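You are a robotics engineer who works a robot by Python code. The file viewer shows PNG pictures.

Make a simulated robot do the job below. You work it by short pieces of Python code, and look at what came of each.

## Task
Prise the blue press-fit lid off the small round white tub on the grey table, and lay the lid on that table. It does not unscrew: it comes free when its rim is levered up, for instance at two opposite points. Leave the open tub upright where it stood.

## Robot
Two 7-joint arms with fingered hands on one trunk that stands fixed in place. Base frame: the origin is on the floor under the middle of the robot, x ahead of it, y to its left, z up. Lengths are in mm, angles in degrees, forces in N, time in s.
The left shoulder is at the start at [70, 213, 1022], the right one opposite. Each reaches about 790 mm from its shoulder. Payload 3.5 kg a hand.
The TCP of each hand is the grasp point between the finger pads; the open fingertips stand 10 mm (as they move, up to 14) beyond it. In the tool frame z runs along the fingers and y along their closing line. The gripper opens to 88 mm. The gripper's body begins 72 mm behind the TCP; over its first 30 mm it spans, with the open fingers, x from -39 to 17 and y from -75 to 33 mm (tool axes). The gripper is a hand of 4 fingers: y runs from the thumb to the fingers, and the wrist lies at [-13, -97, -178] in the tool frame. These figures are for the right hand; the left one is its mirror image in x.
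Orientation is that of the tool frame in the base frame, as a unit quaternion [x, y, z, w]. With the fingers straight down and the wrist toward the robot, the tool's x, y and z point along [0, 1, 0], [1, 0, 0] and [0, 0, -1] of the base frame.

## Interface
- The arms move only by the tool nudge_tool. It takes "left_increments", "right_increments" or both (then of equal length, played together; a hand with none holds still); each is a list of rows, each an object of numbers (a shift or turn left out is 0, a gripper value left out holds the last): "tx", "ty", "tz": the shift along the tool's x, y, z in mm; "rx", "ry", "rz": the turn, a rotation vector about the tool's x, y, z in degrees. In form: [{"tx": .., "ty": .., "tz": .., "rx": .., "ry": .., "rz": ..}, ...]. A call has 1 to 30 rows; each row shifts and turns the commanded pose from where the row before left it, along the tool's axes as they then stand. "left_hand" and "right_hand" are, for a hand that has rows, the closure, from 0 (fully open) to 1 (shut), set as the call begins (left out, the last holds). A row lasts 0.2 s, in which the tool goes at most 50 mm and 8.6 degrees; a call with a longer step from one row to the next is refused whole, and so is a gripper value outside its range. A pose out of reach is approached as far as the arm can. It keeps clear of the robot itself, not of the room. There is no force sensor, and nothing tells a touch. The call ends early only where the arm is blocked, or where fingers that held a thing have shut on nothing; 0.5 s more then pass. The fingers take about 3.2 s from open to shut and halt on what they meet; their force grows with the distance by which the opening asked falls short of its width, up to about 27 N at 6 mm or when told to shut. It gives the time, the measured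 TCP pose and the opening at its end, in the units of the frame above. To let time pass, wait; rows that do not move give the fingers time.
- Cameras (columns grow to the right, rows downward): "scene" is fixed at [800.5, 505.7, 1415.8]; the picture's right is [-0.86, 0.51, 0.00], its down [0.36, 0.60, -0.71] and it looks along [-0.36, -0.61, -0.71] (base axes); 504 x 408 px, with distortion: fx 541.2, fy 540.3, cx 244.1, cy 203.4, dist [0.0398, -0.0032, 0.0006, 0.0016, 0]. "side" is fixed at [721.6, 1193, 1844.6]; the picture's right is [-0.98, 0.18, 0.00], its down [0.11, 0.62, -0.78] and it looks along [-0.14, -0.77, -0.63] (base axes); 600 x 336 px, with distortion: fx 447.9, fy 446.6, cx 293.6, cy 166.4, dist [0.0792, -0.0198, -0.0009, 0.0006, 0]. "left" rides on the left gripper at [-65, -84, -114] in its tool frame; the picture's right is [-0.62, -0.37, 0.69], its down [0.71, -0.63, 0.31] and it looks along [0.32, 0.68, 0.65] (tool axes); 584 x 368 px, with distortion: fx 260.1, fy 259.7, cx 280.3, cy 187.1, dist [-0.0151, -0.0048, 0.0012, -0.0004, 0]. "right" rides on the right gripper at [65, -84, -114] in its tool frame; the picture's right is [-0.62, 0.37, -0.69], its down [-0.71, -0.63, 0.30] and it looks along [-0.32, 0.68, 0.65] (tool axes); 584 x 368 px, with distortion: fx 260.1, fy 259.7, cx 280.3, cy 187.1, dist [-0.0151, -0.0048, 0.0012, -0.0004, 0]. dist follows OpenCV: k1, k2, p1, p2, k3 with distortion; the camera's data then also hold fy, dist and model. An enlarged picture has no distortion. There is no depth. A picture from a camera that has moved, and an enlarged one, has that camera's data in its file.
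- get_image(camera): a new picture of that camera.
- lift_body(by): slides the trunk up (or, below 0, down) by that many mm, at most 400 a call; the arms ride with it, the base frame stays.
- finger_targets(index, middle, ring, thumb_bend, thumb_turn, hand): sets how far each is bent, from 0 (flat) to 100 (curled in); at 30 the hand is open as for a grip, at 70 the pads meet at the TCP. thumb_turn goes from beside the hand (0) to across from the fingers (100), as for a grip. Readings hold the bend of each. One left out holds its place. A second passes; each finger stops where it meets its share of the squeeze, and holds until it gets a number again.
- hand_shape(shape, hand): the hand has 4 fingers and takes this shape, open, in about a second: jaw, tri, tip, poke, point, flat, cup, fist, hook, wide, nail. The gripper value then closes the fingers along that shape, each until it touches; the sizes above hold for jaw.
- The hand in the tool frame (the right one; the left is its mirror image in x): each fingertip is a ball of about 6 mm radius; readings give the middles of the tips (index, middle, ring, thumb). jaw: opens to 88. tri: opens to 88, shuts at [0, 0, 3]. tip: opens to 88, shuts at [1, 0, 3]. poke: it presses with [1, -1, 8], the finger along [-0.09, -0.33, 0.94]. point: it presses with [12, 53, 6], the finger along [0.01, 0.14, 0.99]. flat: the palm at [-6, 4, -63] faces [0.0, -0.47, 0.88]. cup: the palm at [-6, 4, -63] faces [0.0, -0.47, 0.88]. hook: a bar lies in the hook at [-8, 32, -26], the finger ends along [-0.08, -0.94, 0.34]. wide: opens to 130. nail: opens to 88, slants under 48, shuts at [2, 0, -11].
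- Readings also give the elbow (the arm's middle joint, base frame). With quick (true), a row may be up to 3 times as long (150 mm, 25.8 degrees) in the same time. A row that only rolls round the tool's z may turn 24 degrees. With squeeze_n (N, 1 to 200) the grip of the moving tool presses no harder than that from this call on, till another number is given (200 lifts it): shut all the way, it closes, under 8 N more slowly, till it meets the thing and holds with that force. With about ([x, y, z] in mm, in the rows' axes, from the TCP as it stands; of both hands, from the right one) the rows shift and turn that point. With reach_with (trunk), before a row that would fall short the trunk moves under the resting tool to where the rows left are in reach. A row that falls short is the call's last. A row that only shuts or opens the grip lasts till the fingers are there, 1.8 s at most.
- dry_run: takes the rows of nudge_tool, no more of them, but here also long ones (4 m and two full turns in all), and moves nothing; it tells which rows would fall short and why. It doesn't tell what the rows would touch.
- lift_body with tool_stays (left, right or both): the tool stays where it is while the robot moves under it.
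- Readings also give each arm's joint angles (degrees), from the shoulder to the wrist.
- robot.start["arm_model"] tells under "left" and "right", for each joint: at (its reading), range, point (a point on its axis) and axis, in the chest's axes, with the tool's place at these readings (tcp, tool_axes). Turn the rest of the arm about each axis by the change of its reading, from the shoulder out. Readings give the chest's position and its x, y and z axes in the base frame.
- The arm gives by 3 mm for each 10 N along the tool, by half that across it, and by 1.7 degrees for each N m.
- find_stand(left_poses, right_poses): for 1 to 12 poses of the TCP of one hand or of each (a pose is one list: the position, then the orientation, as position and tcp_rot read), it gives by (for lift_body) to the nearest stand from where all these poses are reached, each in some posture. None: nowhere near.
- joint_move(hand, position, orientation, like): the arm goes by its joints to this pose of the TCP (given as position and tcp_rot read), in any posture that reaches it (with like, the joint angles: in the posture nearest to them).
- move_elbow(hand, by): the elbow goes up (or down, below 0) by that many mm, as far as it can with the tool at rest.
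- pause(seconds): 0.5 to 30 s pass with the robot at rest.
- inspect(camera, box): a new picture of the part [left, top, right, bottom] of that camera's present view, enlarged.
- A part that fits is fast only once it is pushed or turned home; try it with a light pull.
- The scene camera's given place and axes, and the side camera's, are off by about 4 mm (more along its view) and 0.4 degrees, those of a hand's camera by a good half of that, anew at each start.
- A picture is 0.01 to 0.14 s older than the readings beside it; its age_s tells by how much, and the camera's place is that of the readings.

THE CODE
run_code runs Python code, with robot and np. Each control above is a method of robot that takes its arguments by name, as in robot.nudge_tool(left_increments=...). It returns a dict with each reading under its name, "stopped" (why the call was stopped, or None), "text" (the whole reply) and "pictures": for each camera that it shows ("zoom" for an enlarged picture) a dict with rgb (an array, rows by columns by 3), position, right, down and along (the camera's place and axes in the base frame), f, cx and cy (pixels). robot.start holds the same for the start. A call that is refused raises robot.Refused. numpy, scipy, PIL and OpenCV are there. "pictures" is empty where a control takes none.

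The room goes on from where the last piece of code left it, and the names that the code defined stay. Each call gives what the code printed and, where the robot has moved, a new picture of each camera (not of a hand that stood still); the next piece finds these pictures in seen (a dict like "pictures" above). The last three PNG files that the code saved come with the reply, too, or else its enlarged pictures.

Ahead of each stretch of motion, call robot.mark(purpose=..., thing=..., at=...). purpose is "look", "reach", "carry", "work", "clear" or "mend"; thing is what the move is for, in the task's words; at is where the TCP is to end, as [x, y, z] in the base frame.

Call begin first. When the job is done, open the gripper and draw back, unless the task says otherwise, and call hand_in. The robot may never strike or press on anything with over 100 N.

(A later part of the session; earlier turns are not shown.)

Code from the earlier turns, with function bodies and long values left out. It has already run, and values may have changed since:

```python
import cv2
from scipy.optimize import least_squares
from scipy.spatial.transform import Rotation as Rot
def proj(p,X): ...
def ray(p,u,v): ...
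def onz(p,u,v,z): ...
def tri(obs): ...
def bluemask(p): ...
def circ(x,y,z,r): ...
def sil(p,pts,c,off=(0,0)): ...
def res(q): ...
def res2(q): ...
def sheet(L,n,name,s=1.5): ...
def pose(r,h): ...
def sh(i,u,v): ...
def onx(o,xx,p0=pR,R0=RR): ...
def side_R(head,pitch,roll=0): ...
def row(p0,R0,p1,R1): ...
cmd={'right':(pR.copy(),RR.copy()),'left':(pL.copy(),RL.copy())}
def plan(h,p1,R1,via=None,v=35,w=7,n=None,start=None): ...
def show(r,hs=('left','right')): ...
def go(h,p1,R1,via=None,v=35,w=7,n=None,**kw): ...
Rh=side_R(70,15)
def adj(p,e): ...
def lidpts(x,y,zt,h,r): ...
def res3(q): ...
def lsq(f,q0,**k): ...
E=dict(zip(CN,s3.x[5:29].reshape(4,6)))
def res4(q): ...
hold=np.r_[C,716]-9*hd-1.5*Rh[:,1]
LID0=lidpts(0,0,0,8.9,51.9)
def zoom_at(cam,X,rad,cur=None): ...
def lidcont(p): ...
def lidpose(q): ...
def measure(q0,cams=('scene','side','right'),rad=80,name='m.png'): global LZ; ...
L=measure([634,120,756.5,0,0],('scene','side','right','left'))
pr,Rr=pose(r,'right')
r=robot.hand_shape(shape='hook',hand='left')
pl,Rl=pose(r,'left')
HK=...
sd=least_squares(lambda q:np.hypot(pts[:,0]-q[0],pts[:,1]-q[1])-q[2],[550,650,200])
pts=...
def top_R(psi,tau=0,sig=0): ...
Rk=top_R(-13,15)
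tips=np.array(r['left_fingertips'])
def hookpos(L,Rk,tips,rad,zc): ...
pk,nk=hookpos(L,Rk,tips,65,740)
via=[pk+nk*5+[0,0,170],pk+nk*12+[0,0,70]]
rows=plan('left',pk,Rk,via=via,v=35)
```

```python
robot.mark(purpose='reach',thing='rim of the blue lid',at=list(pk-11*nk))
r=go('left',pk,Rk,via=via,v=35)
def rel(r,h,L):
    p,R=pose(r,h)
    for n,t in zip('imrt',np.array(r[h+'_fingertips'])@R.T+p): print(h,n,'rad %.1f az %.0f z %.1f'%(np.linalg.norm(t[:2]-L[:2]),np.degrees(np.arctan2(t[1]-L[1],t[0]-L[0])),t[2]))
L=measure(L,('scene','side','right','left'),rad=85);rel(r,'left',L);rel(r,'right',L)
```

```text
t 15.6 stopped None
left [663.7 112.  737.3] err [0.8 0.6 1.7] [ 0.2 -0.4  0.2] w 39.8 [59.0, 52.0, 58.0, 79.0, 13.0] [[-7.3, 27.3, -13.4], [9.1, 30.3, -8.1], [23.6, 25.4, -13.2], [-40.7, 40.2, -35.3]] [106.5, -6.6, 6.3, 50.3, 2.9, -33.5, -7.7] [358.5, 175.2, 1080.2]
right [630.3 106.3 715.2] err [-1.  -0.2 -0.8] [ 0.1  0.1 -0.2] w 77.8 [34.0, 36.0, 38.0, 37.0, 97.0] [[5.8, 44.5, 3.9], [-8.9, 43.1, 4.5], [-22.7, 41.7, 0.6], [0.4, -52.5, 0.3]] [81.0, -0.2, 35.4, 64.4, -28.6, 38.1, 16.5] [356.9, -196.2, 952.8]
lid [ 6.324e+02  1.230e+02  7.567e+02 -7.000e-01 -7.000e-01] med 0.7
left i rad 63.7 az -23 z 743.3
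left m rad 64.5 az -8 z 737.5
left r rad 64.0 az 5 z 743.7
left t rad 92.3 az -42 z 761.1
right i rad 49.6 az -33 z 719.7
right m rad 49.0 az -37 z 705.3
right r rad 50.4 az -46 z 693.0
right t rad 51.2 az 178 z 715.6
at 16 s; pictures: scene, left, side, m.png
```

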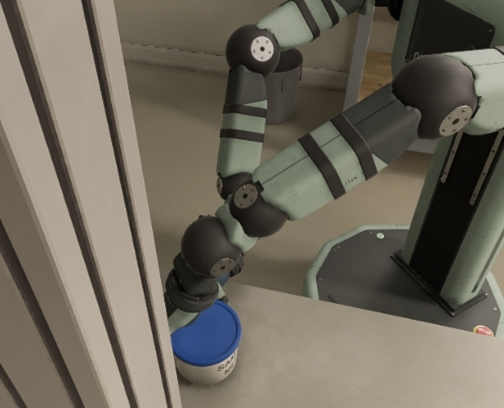

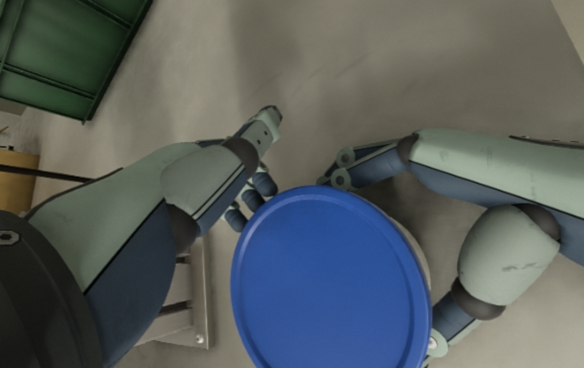

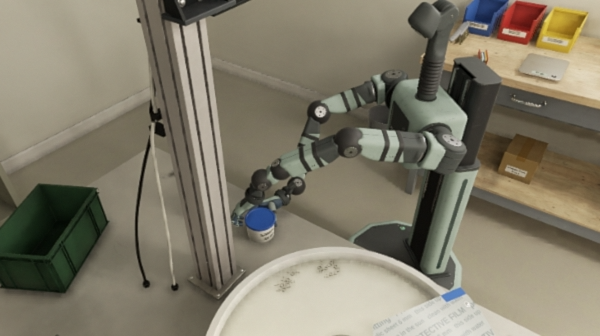

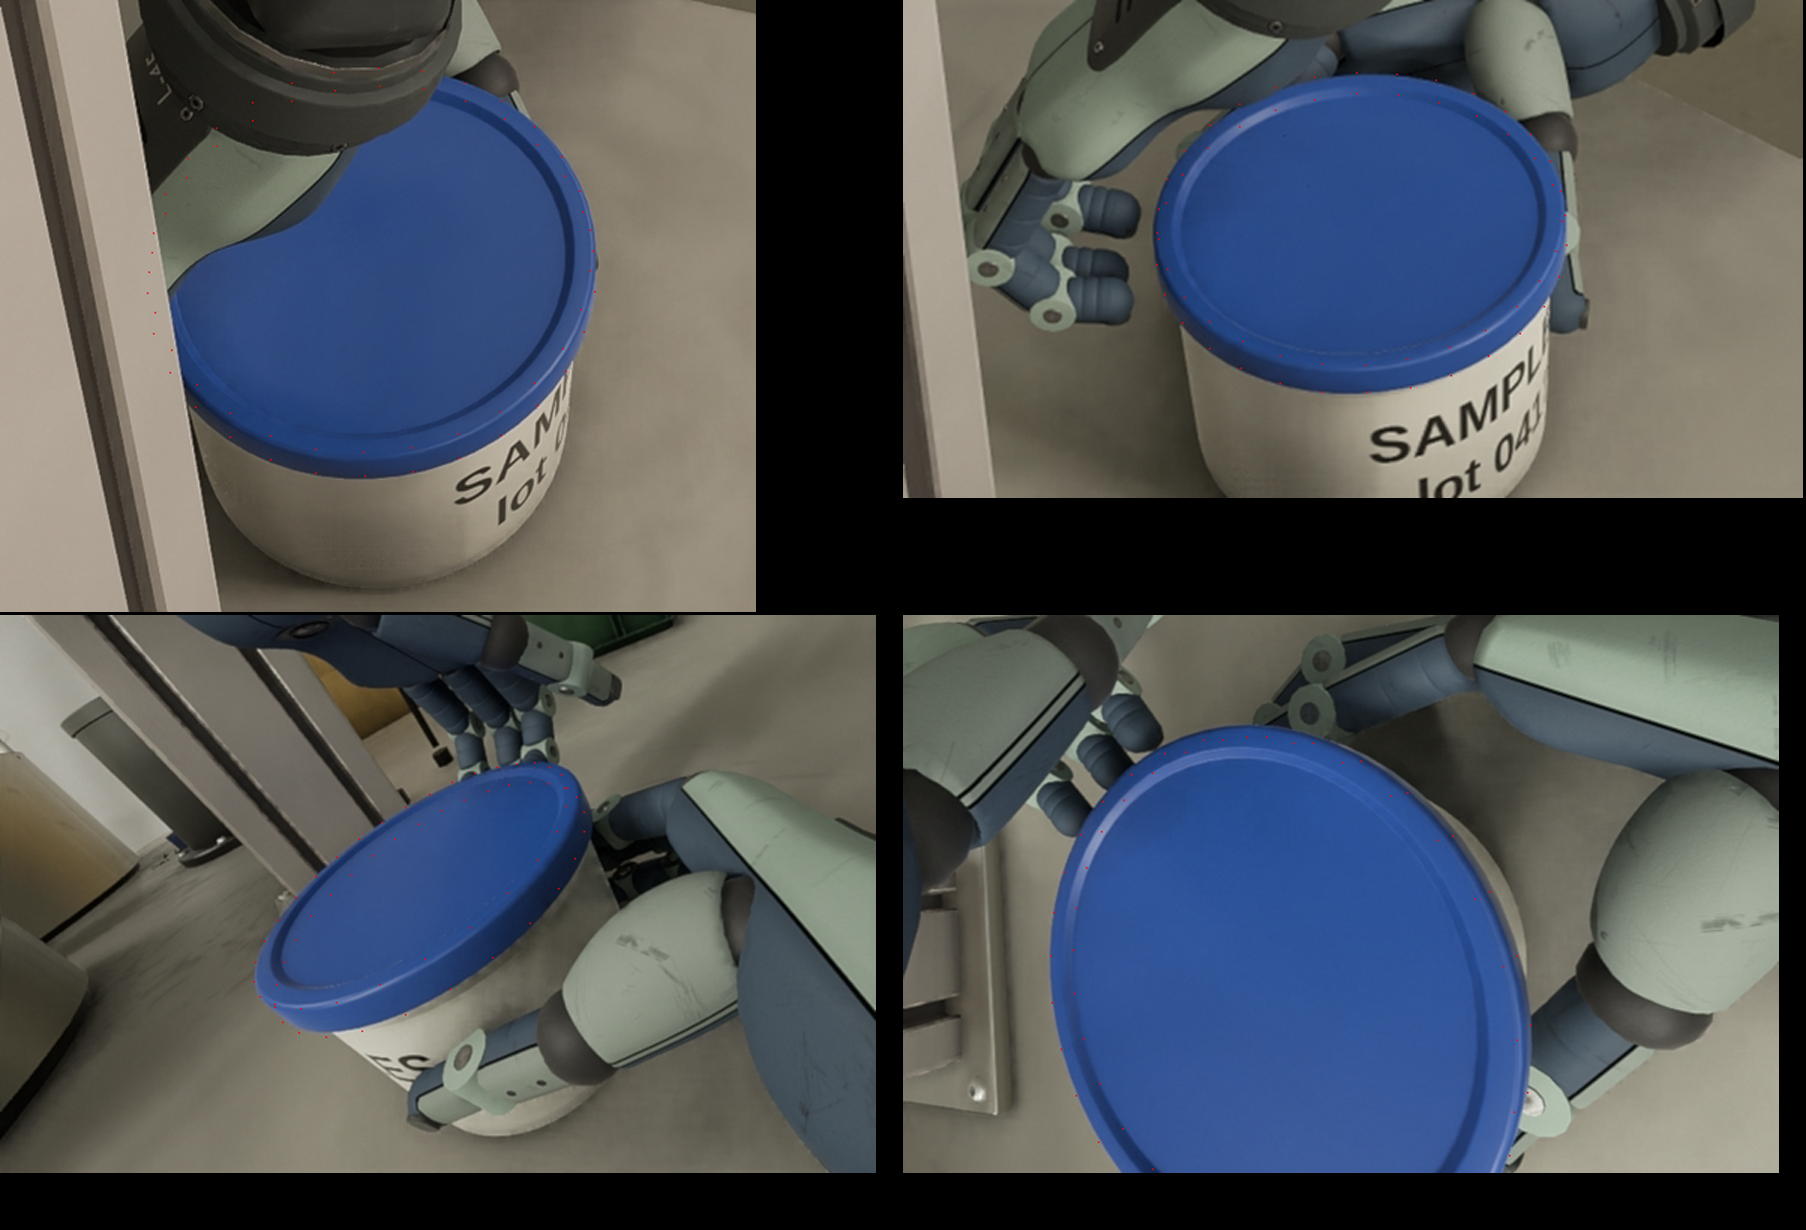

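```python
pk2=pk-12*nk+[0,0,-4.5]
robot.mark(purpose='reach',thing='rim of the blue lid',at=list(pk2))
r=go('left',pk2,Rk,via=[pk+[0,0,-5]-2*nk],n=4)
L=measure(L,('scene','side','right','left'),rad=85);rel(r,'left',L);rel(r,'right',L)
```

```text
t 16.8 stopped None
left [650.8 113.2 733.2] err [-0.2 -0.   2.1] [ 0.1 -0.4  0. ] w 39.8 [58.0, 52.0, 58.0, 79.0, 13.0] [[-7.3, 27.3, -13.4], [9.1, 30.3, -8.1], [23.6, 25.4, -13.2], [-40.7, 40.2, -35.3]] [109.0, -6.2, 6.7, 56.9, 2.8, -29.4, -7.6] [356.7, 180.9, 1088.4]
right [630.2 106.4 715.1] err [-1.1 -0.1 -0.9] [ 0.1  0.1 -0.2] w 77.4 [35.0, 37.0, 39.0, 36.0, 97.0] [[5.1, 44.4, 3.9], [-8.9, 43.1, 4.5], [-23.3, 40.1, 1.2], [-0.3, -53.0, 0.3]] [81.0, -0.2, 35.4, 64.4, -28.6, 38.0, 16.5] [356.9, -196.2, 952.8]
lid [ 6.313e+02  1.227e+02  7.562e+02 -7.000e-01 -2.000e-01] med 0.94
left i rad 52.4 az -26 z 739.2
left m rad 52.7 az -8 z 733.4
left r rad 52.5 az 8 z 739.6
left t rad 82.7 az -46 z 757.0
right i rad 50.2 az -32 z 718.9
right m rad 49.6 az -36 z 705.2
right r rad 49.2 az -45 z 692.2
right t rad 50.8 az 177 z 714.9
at 17 s; pictures: scene, left, side, m.png
```

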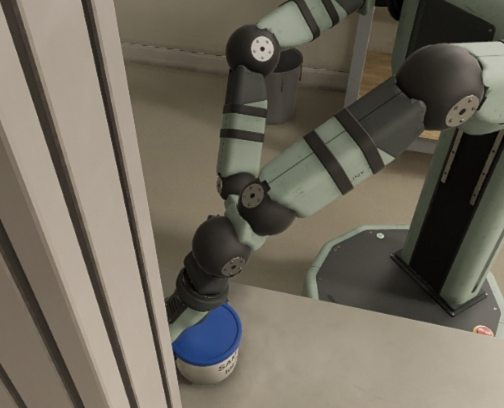

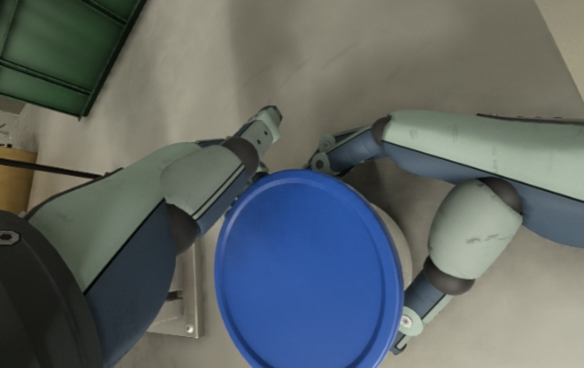

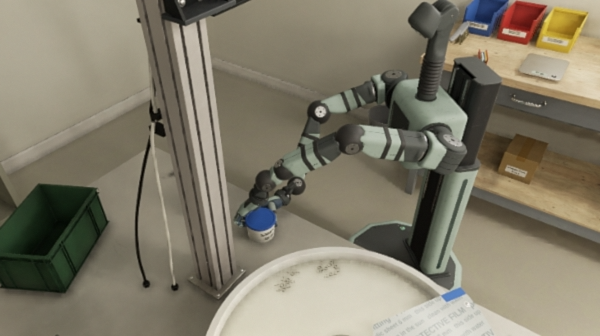

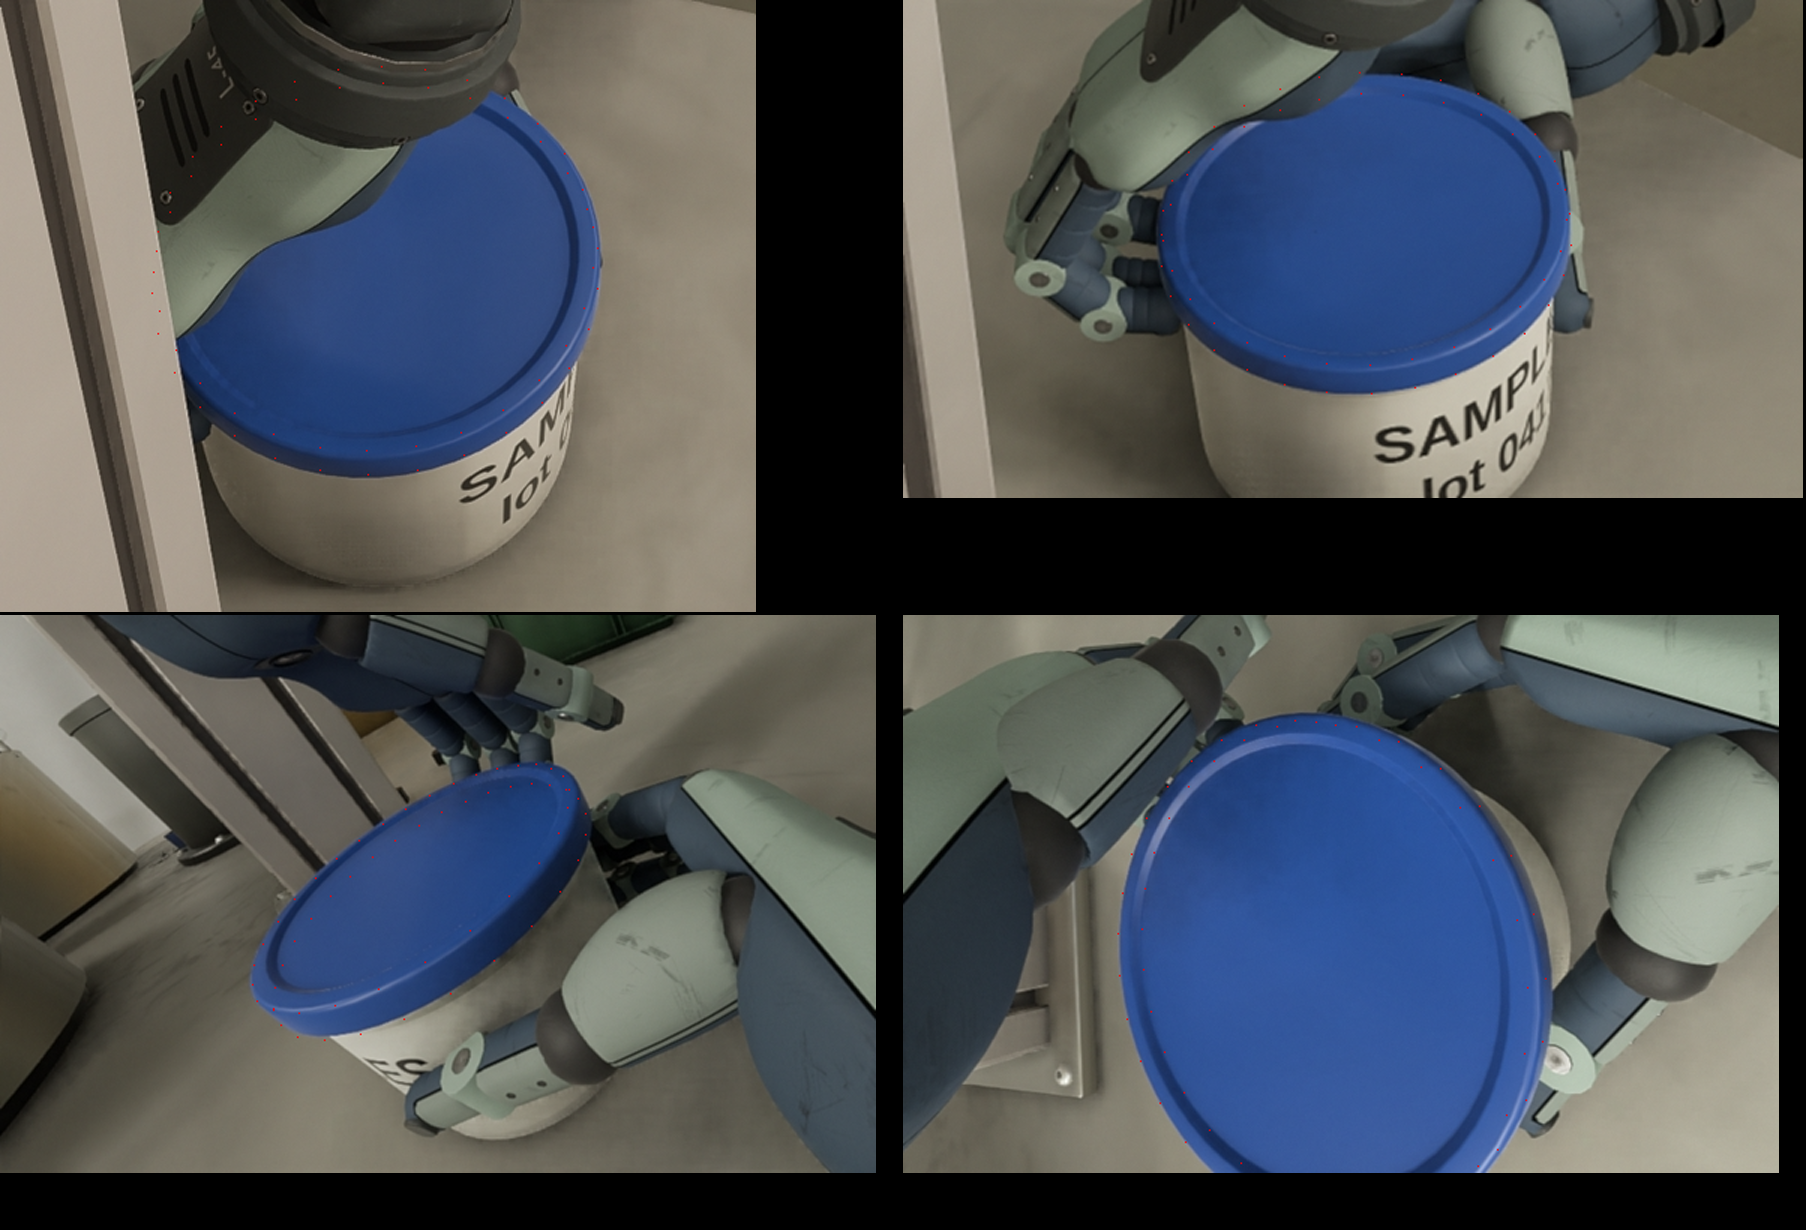

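```python
def go2(pl_,Rl_,pr_,Rr_,n,**kw):
    r=robot.nudge_tool(left_increments=plan('left',pl_,Rl_,n=n),right_increments=plan('right',pr_,Rr_,n=n),**kw)
    cmd['left']=(np.array(pl_,float),Rl_.copy());cmd['right']=(np.array(pr_,float),Rr_.copy());show(r);return r
pk3=pk2+[0,0,10]-0.5*nk
robot.mark(purpose='work',thing='rim of the blue lid',at=list(pk3))
r=go2(pk3,Rk,hold+[0,0,-1.5],Rh,6)
L1=measure(L,('scene','side','right','left'),rad=95);rel(r,'left',L1);rel(r,'right',L1)
```

```text
t 18.5 stopped None
left [649.6 113.5 738.8] err [-0.9  0.2 -2.3] [0.3 0.  0.1] w 40.0 [58.0, 53.0, 58.0, 79.0, 13.0] [[-6.4, 28.7, -14.1], [9.1, 30.4, -9.5], [24.3, 25.4, -13.5], [-40.7, 40.2, -35.3]] [110.1, -6.2, 6.7, 57.3, 2.8, -30.5, -7.5] [356.3, 180.5, 1094.4]
right [630.5 106.9 715.8] err [-0.8  0.4  1.3] [ 0.1 -0.7 -0. ] w 77.8 [35.0, 37.0, 39.0, 30.0, 97.0] [[6.4, 44.0, 4.1], [-9.1, 42.0, 3.3], [-23.2, 40.6, 0.1], [0.6, -52.7, 0.1]] [80.7, -0.5, 34.8, 63.7, -29.7, 38.3, 15.9] [357.4, -194.0, 950.9]
lid [629.8 123.  758.7   0.8  -2.9] med 0.87
left i rad 54.0 az -25 z 744.9
left m rad 53.4 az -8 z 740.1
left r rad 53.1 az 9 z 745.3
left t rad 83.1 az -46 z 762.2
right i rad 51.0 az -31 z 721.4
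right m rad 50.3 az -36 z 706.6
right r rad 51.4 az -44 z 693.8
right t rad 48.8 az 177 z 715.8
at 18 s; pictures: scene, left, side, m.png
```

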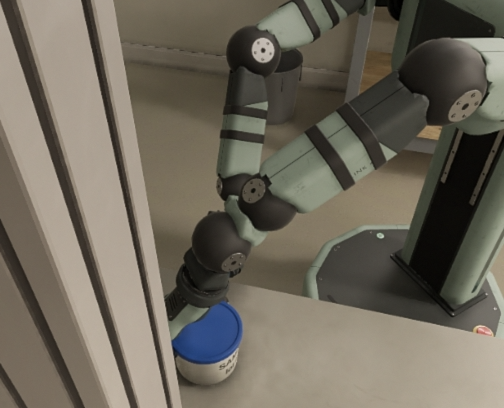

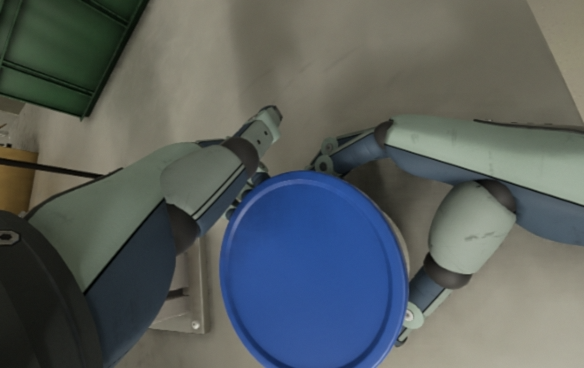

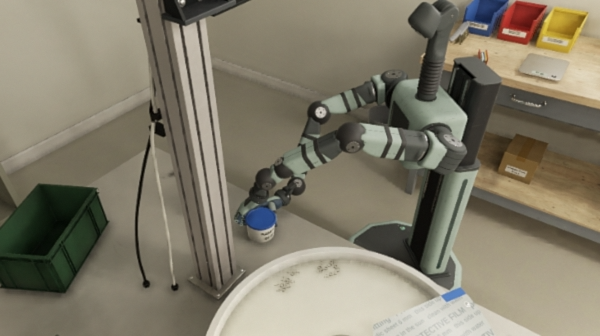

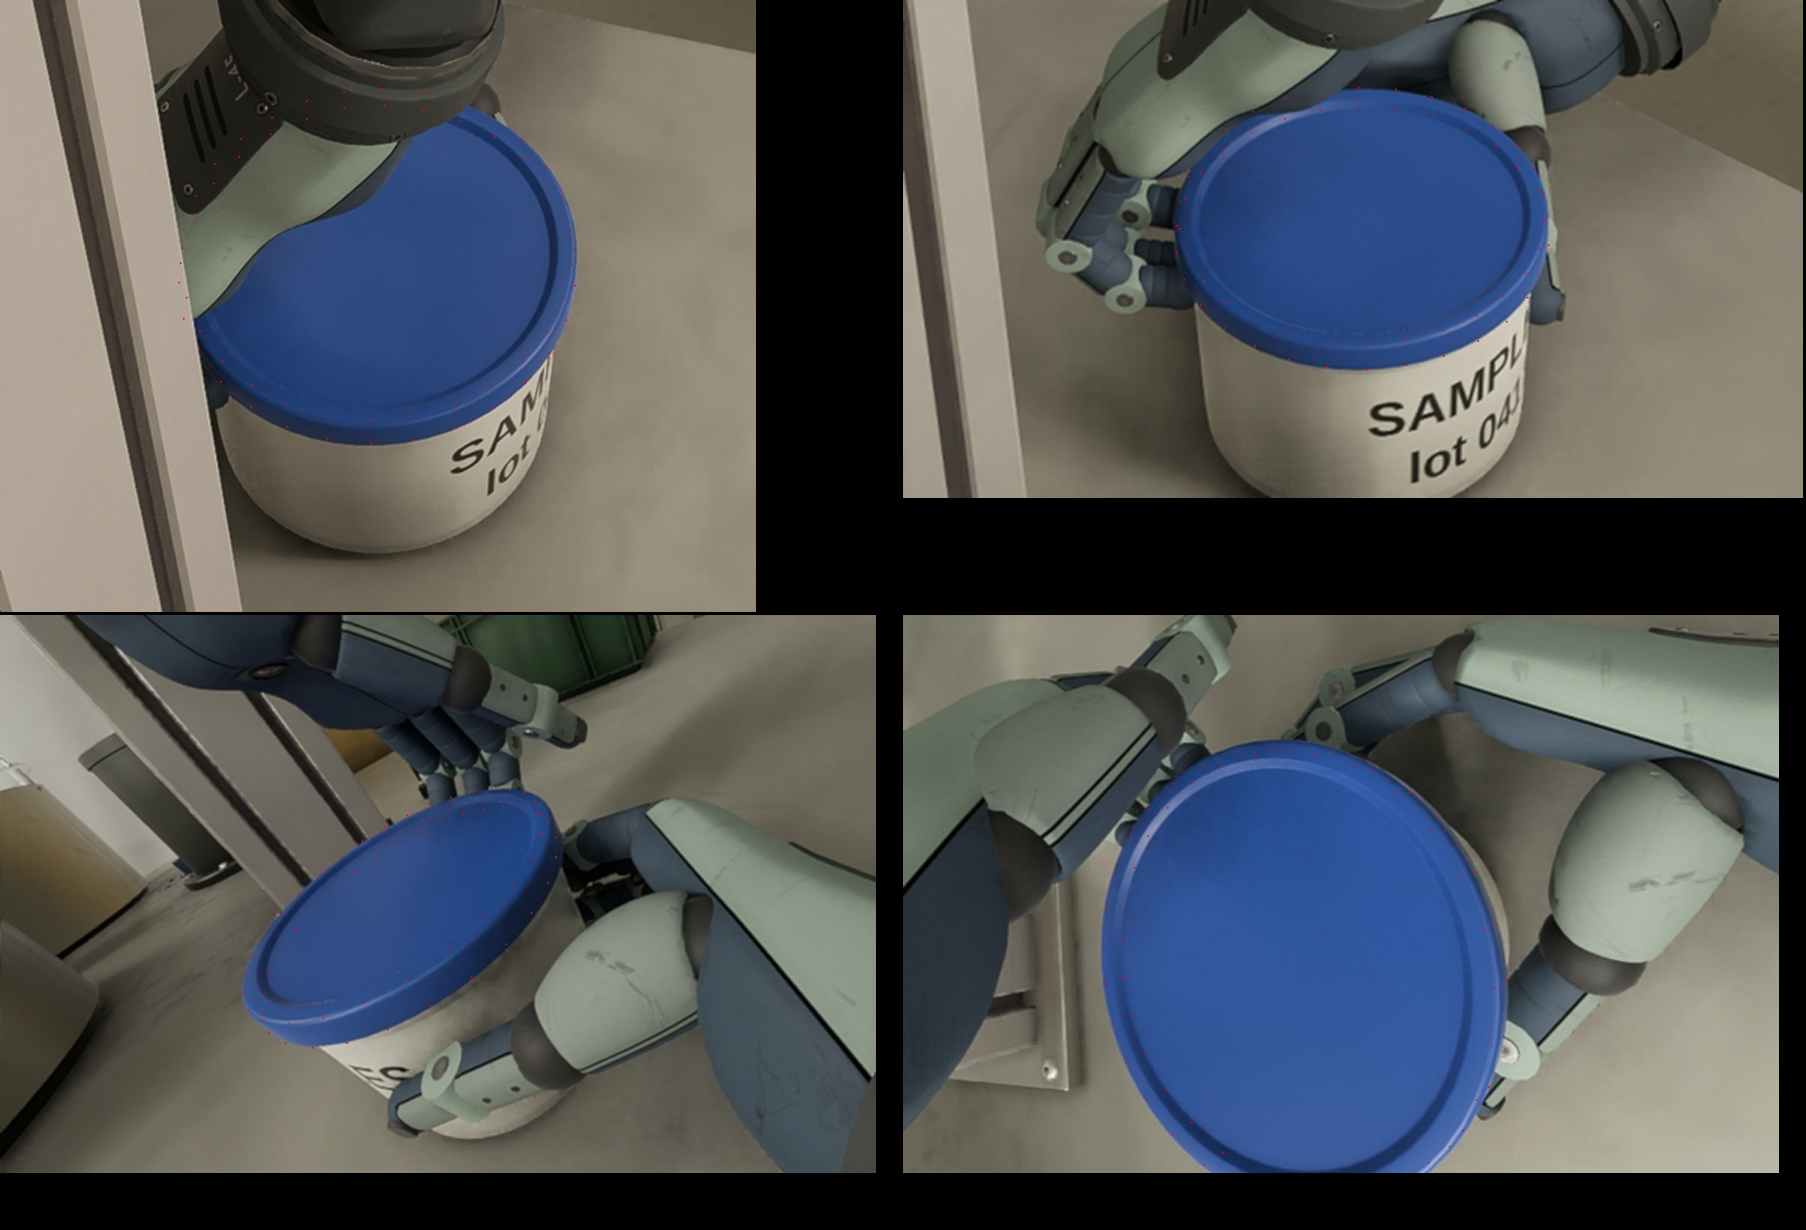

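```python
def ref(): return [robot.inspect(camera='side',box=[228,200,296,250])['pictures']['zoom'],robot.inspect(camera='right',box=[100,110,340,360])['pictures']['zoom']]
A1=ref()
pk4=pk3+[0,0,5]-1.0*nk
Rh2=side_R(70,15,1.5)
robot.mark(purpose='work',thing='rim of the blue lid',at=list(pk4))
r=go2(pk4,Rk,hold+[0,0,-4],Rh2,5)
L2=measure(L1,('scene','side','right','left'),rad=95);rel(r,'left',L2);rel(r,'right',L2)
A2=ref();sheet(A1+A2,2,'cmp.png')
```

```text
t 20.0 stopped None
left [650.4 112.4 747. ] err [ 0.9 -1.1  0.9] [ 0.2 -0.3  0.2] w 40.0 [58.0, 53.0, 57.0, 79.0, 13.0] [[-6.7, 29.2, -13.0], [9.1, 30.4, -9.5], [23.4, 26.8, -12.3], [-40.7, 40.2, -35.3]] [111.1, -6.1, 6.8, 58.2, 2.8, -30.3, -7.4] [352.1, 177.6, 1099.5]
right [629.5 106.9 714.2] err [-1.8  0.4  2.2] [-0.1 -0.9  0. ] w 77.6 [35.0, 37.0, 40.0, 30.0, 97.0] [[5.9, 43.1, 4.9], [-8.0, 41.9, 4.0], [-23.2, 40.6, 0.1], [0.6, -52.7, 0.1]] [80.5, -0.3, 35.6, 63.8, -28.6, 37.9, 16.8] [355.8, -194.9, 948.6]
lid [629.7 123.7 762.7  -2.3  -7.8] med 0.83
left i rad 55.8 az -26 z 752.1
left m rad 54.6 az -10 z 748.5
left r rad 54.4 az 5 z 752.2
left t rad 84.9 az -47 z 770.7
right i rad 49.7 az -32 z 718.2
right m rad 49.5 az -37 z 705.0
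right r rad 50.9 az -46 z 691.3
right t rad 49.6 az 178 z 715.3
at 20 s; pictures: scene, left, side, m.png, cmp.png
```

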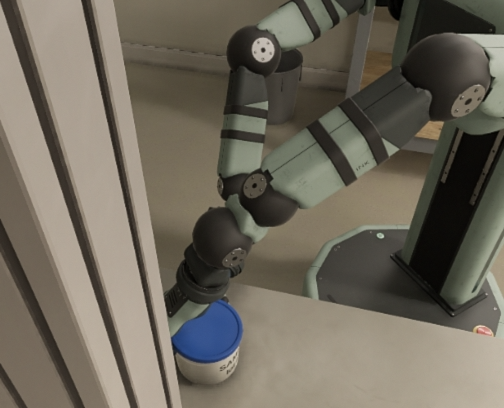

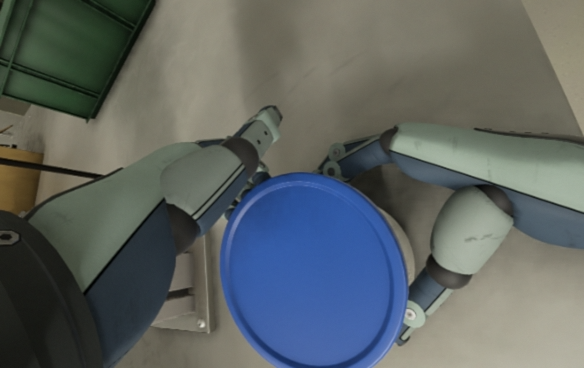

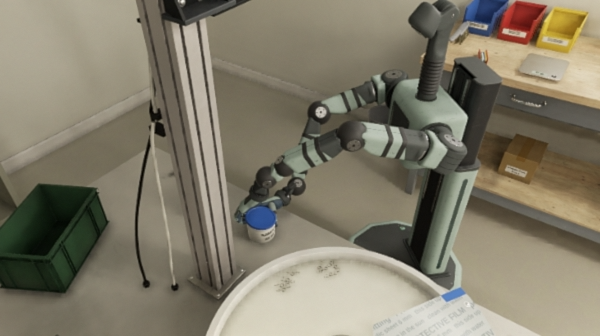

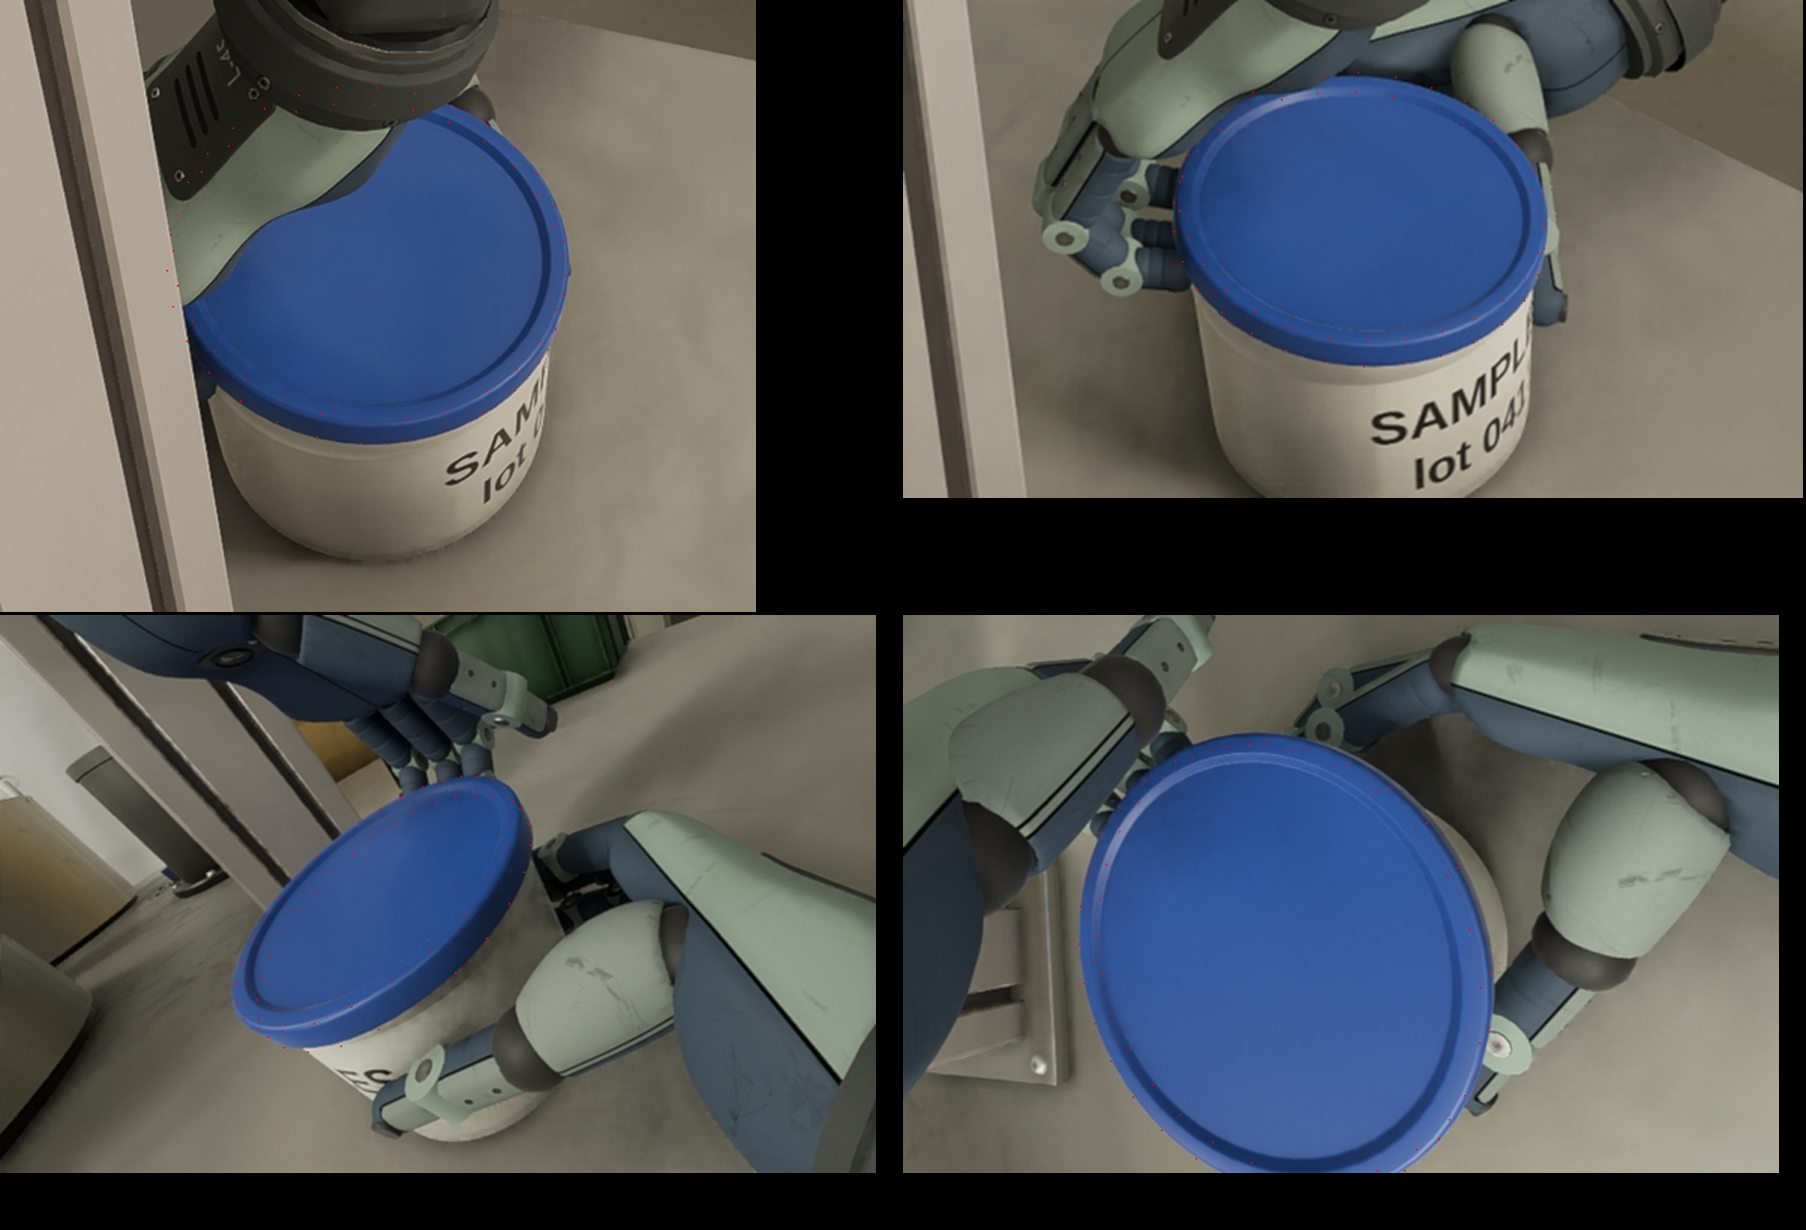

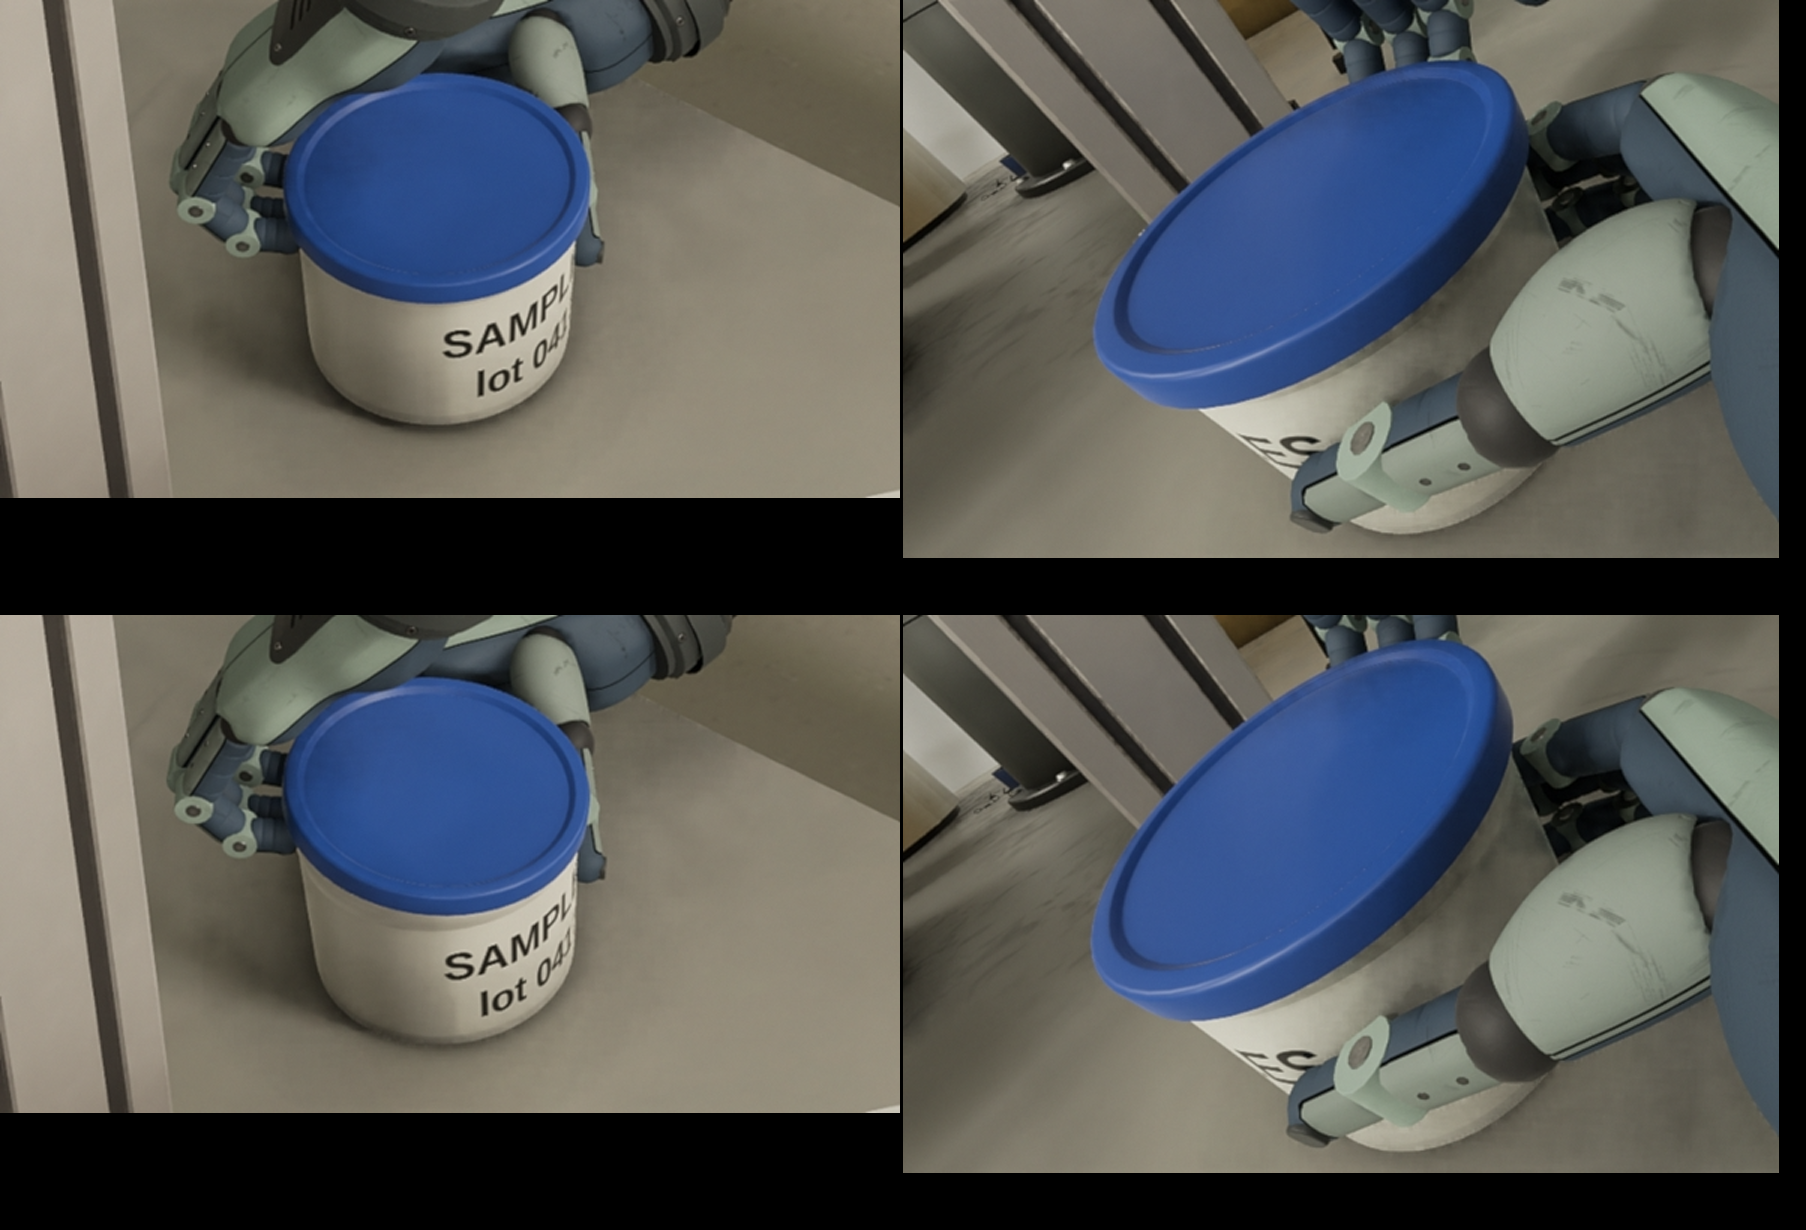

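```python
pk5=pk4+13*nk+[0,0,0]
robot.mark(purpose='clear',thing='rim of the blue lid',at=list(pk5))
r=go('left',pk5,Rk,via=[pk4+5*nk+[0,0,-3]],n=4)
L3=measure([631,123,760,-1,-3],('scene','side','right','left'),rad=95);rel(r,'left',L3);rel(r,'right',L3)
A3=ref();sheet(A2+A3,2,'cmp.png')
```

```text
t 21.1 stopped None
left [661.7 110.5 746.8] err [-0.7 -0.9  0.7] [ 0.3 -0.3  0.3] w 39.7 [61.0, 53.0, 58.0, 79.0, 13.0] [[-6.4, 26.8, -14.8], [9.1, 30.4, -9.5], [23.9, 25.3, -12.8], [-40.7, 40.2, -35.3]] [108.1, -6.5, 6.5, 51.7, 2.8, -34.0, -7.6] [357.1, 178.0, 1086.3]
right [632.9 107.  715.1] err [1.6 0.5 3.1] [ 0.1 -0.6 -0.1] w 77.6 [35.0, 37.0, 40.0, 30.0, 97.0] [[5.9, 43.1, 4.9], [-9.1, 41.3, 3.8], [-23.2, 40.6, 0.1], [0.6, -52.7, 0.1]] [80.5, -0.3, 35.8, 63.7, -28.2, 37.6, 17.1] [355.8, -194.9, 948.6]
lid [ 6.320e+02  1.241e+02  7.588e+02 -1.000e-01 -2.000e-01] med 0.68
left i rad 63.0 az -25 z 754.3
left m rad 63.8 az -11 z 748.3
left r rad 62.1 az 3 z 752.9
left t rad 92.9 az -43 z 770.5
right i rad 50.9 az -31 z 718.9
right m rad 50.1 az -37 z 704.7
right r rad 51.7 az -45 z 692.0
right t rad 48.4 az 178 z 716.5
at 21 s; pictures: scene, left, side, m.png, cmp.png
```

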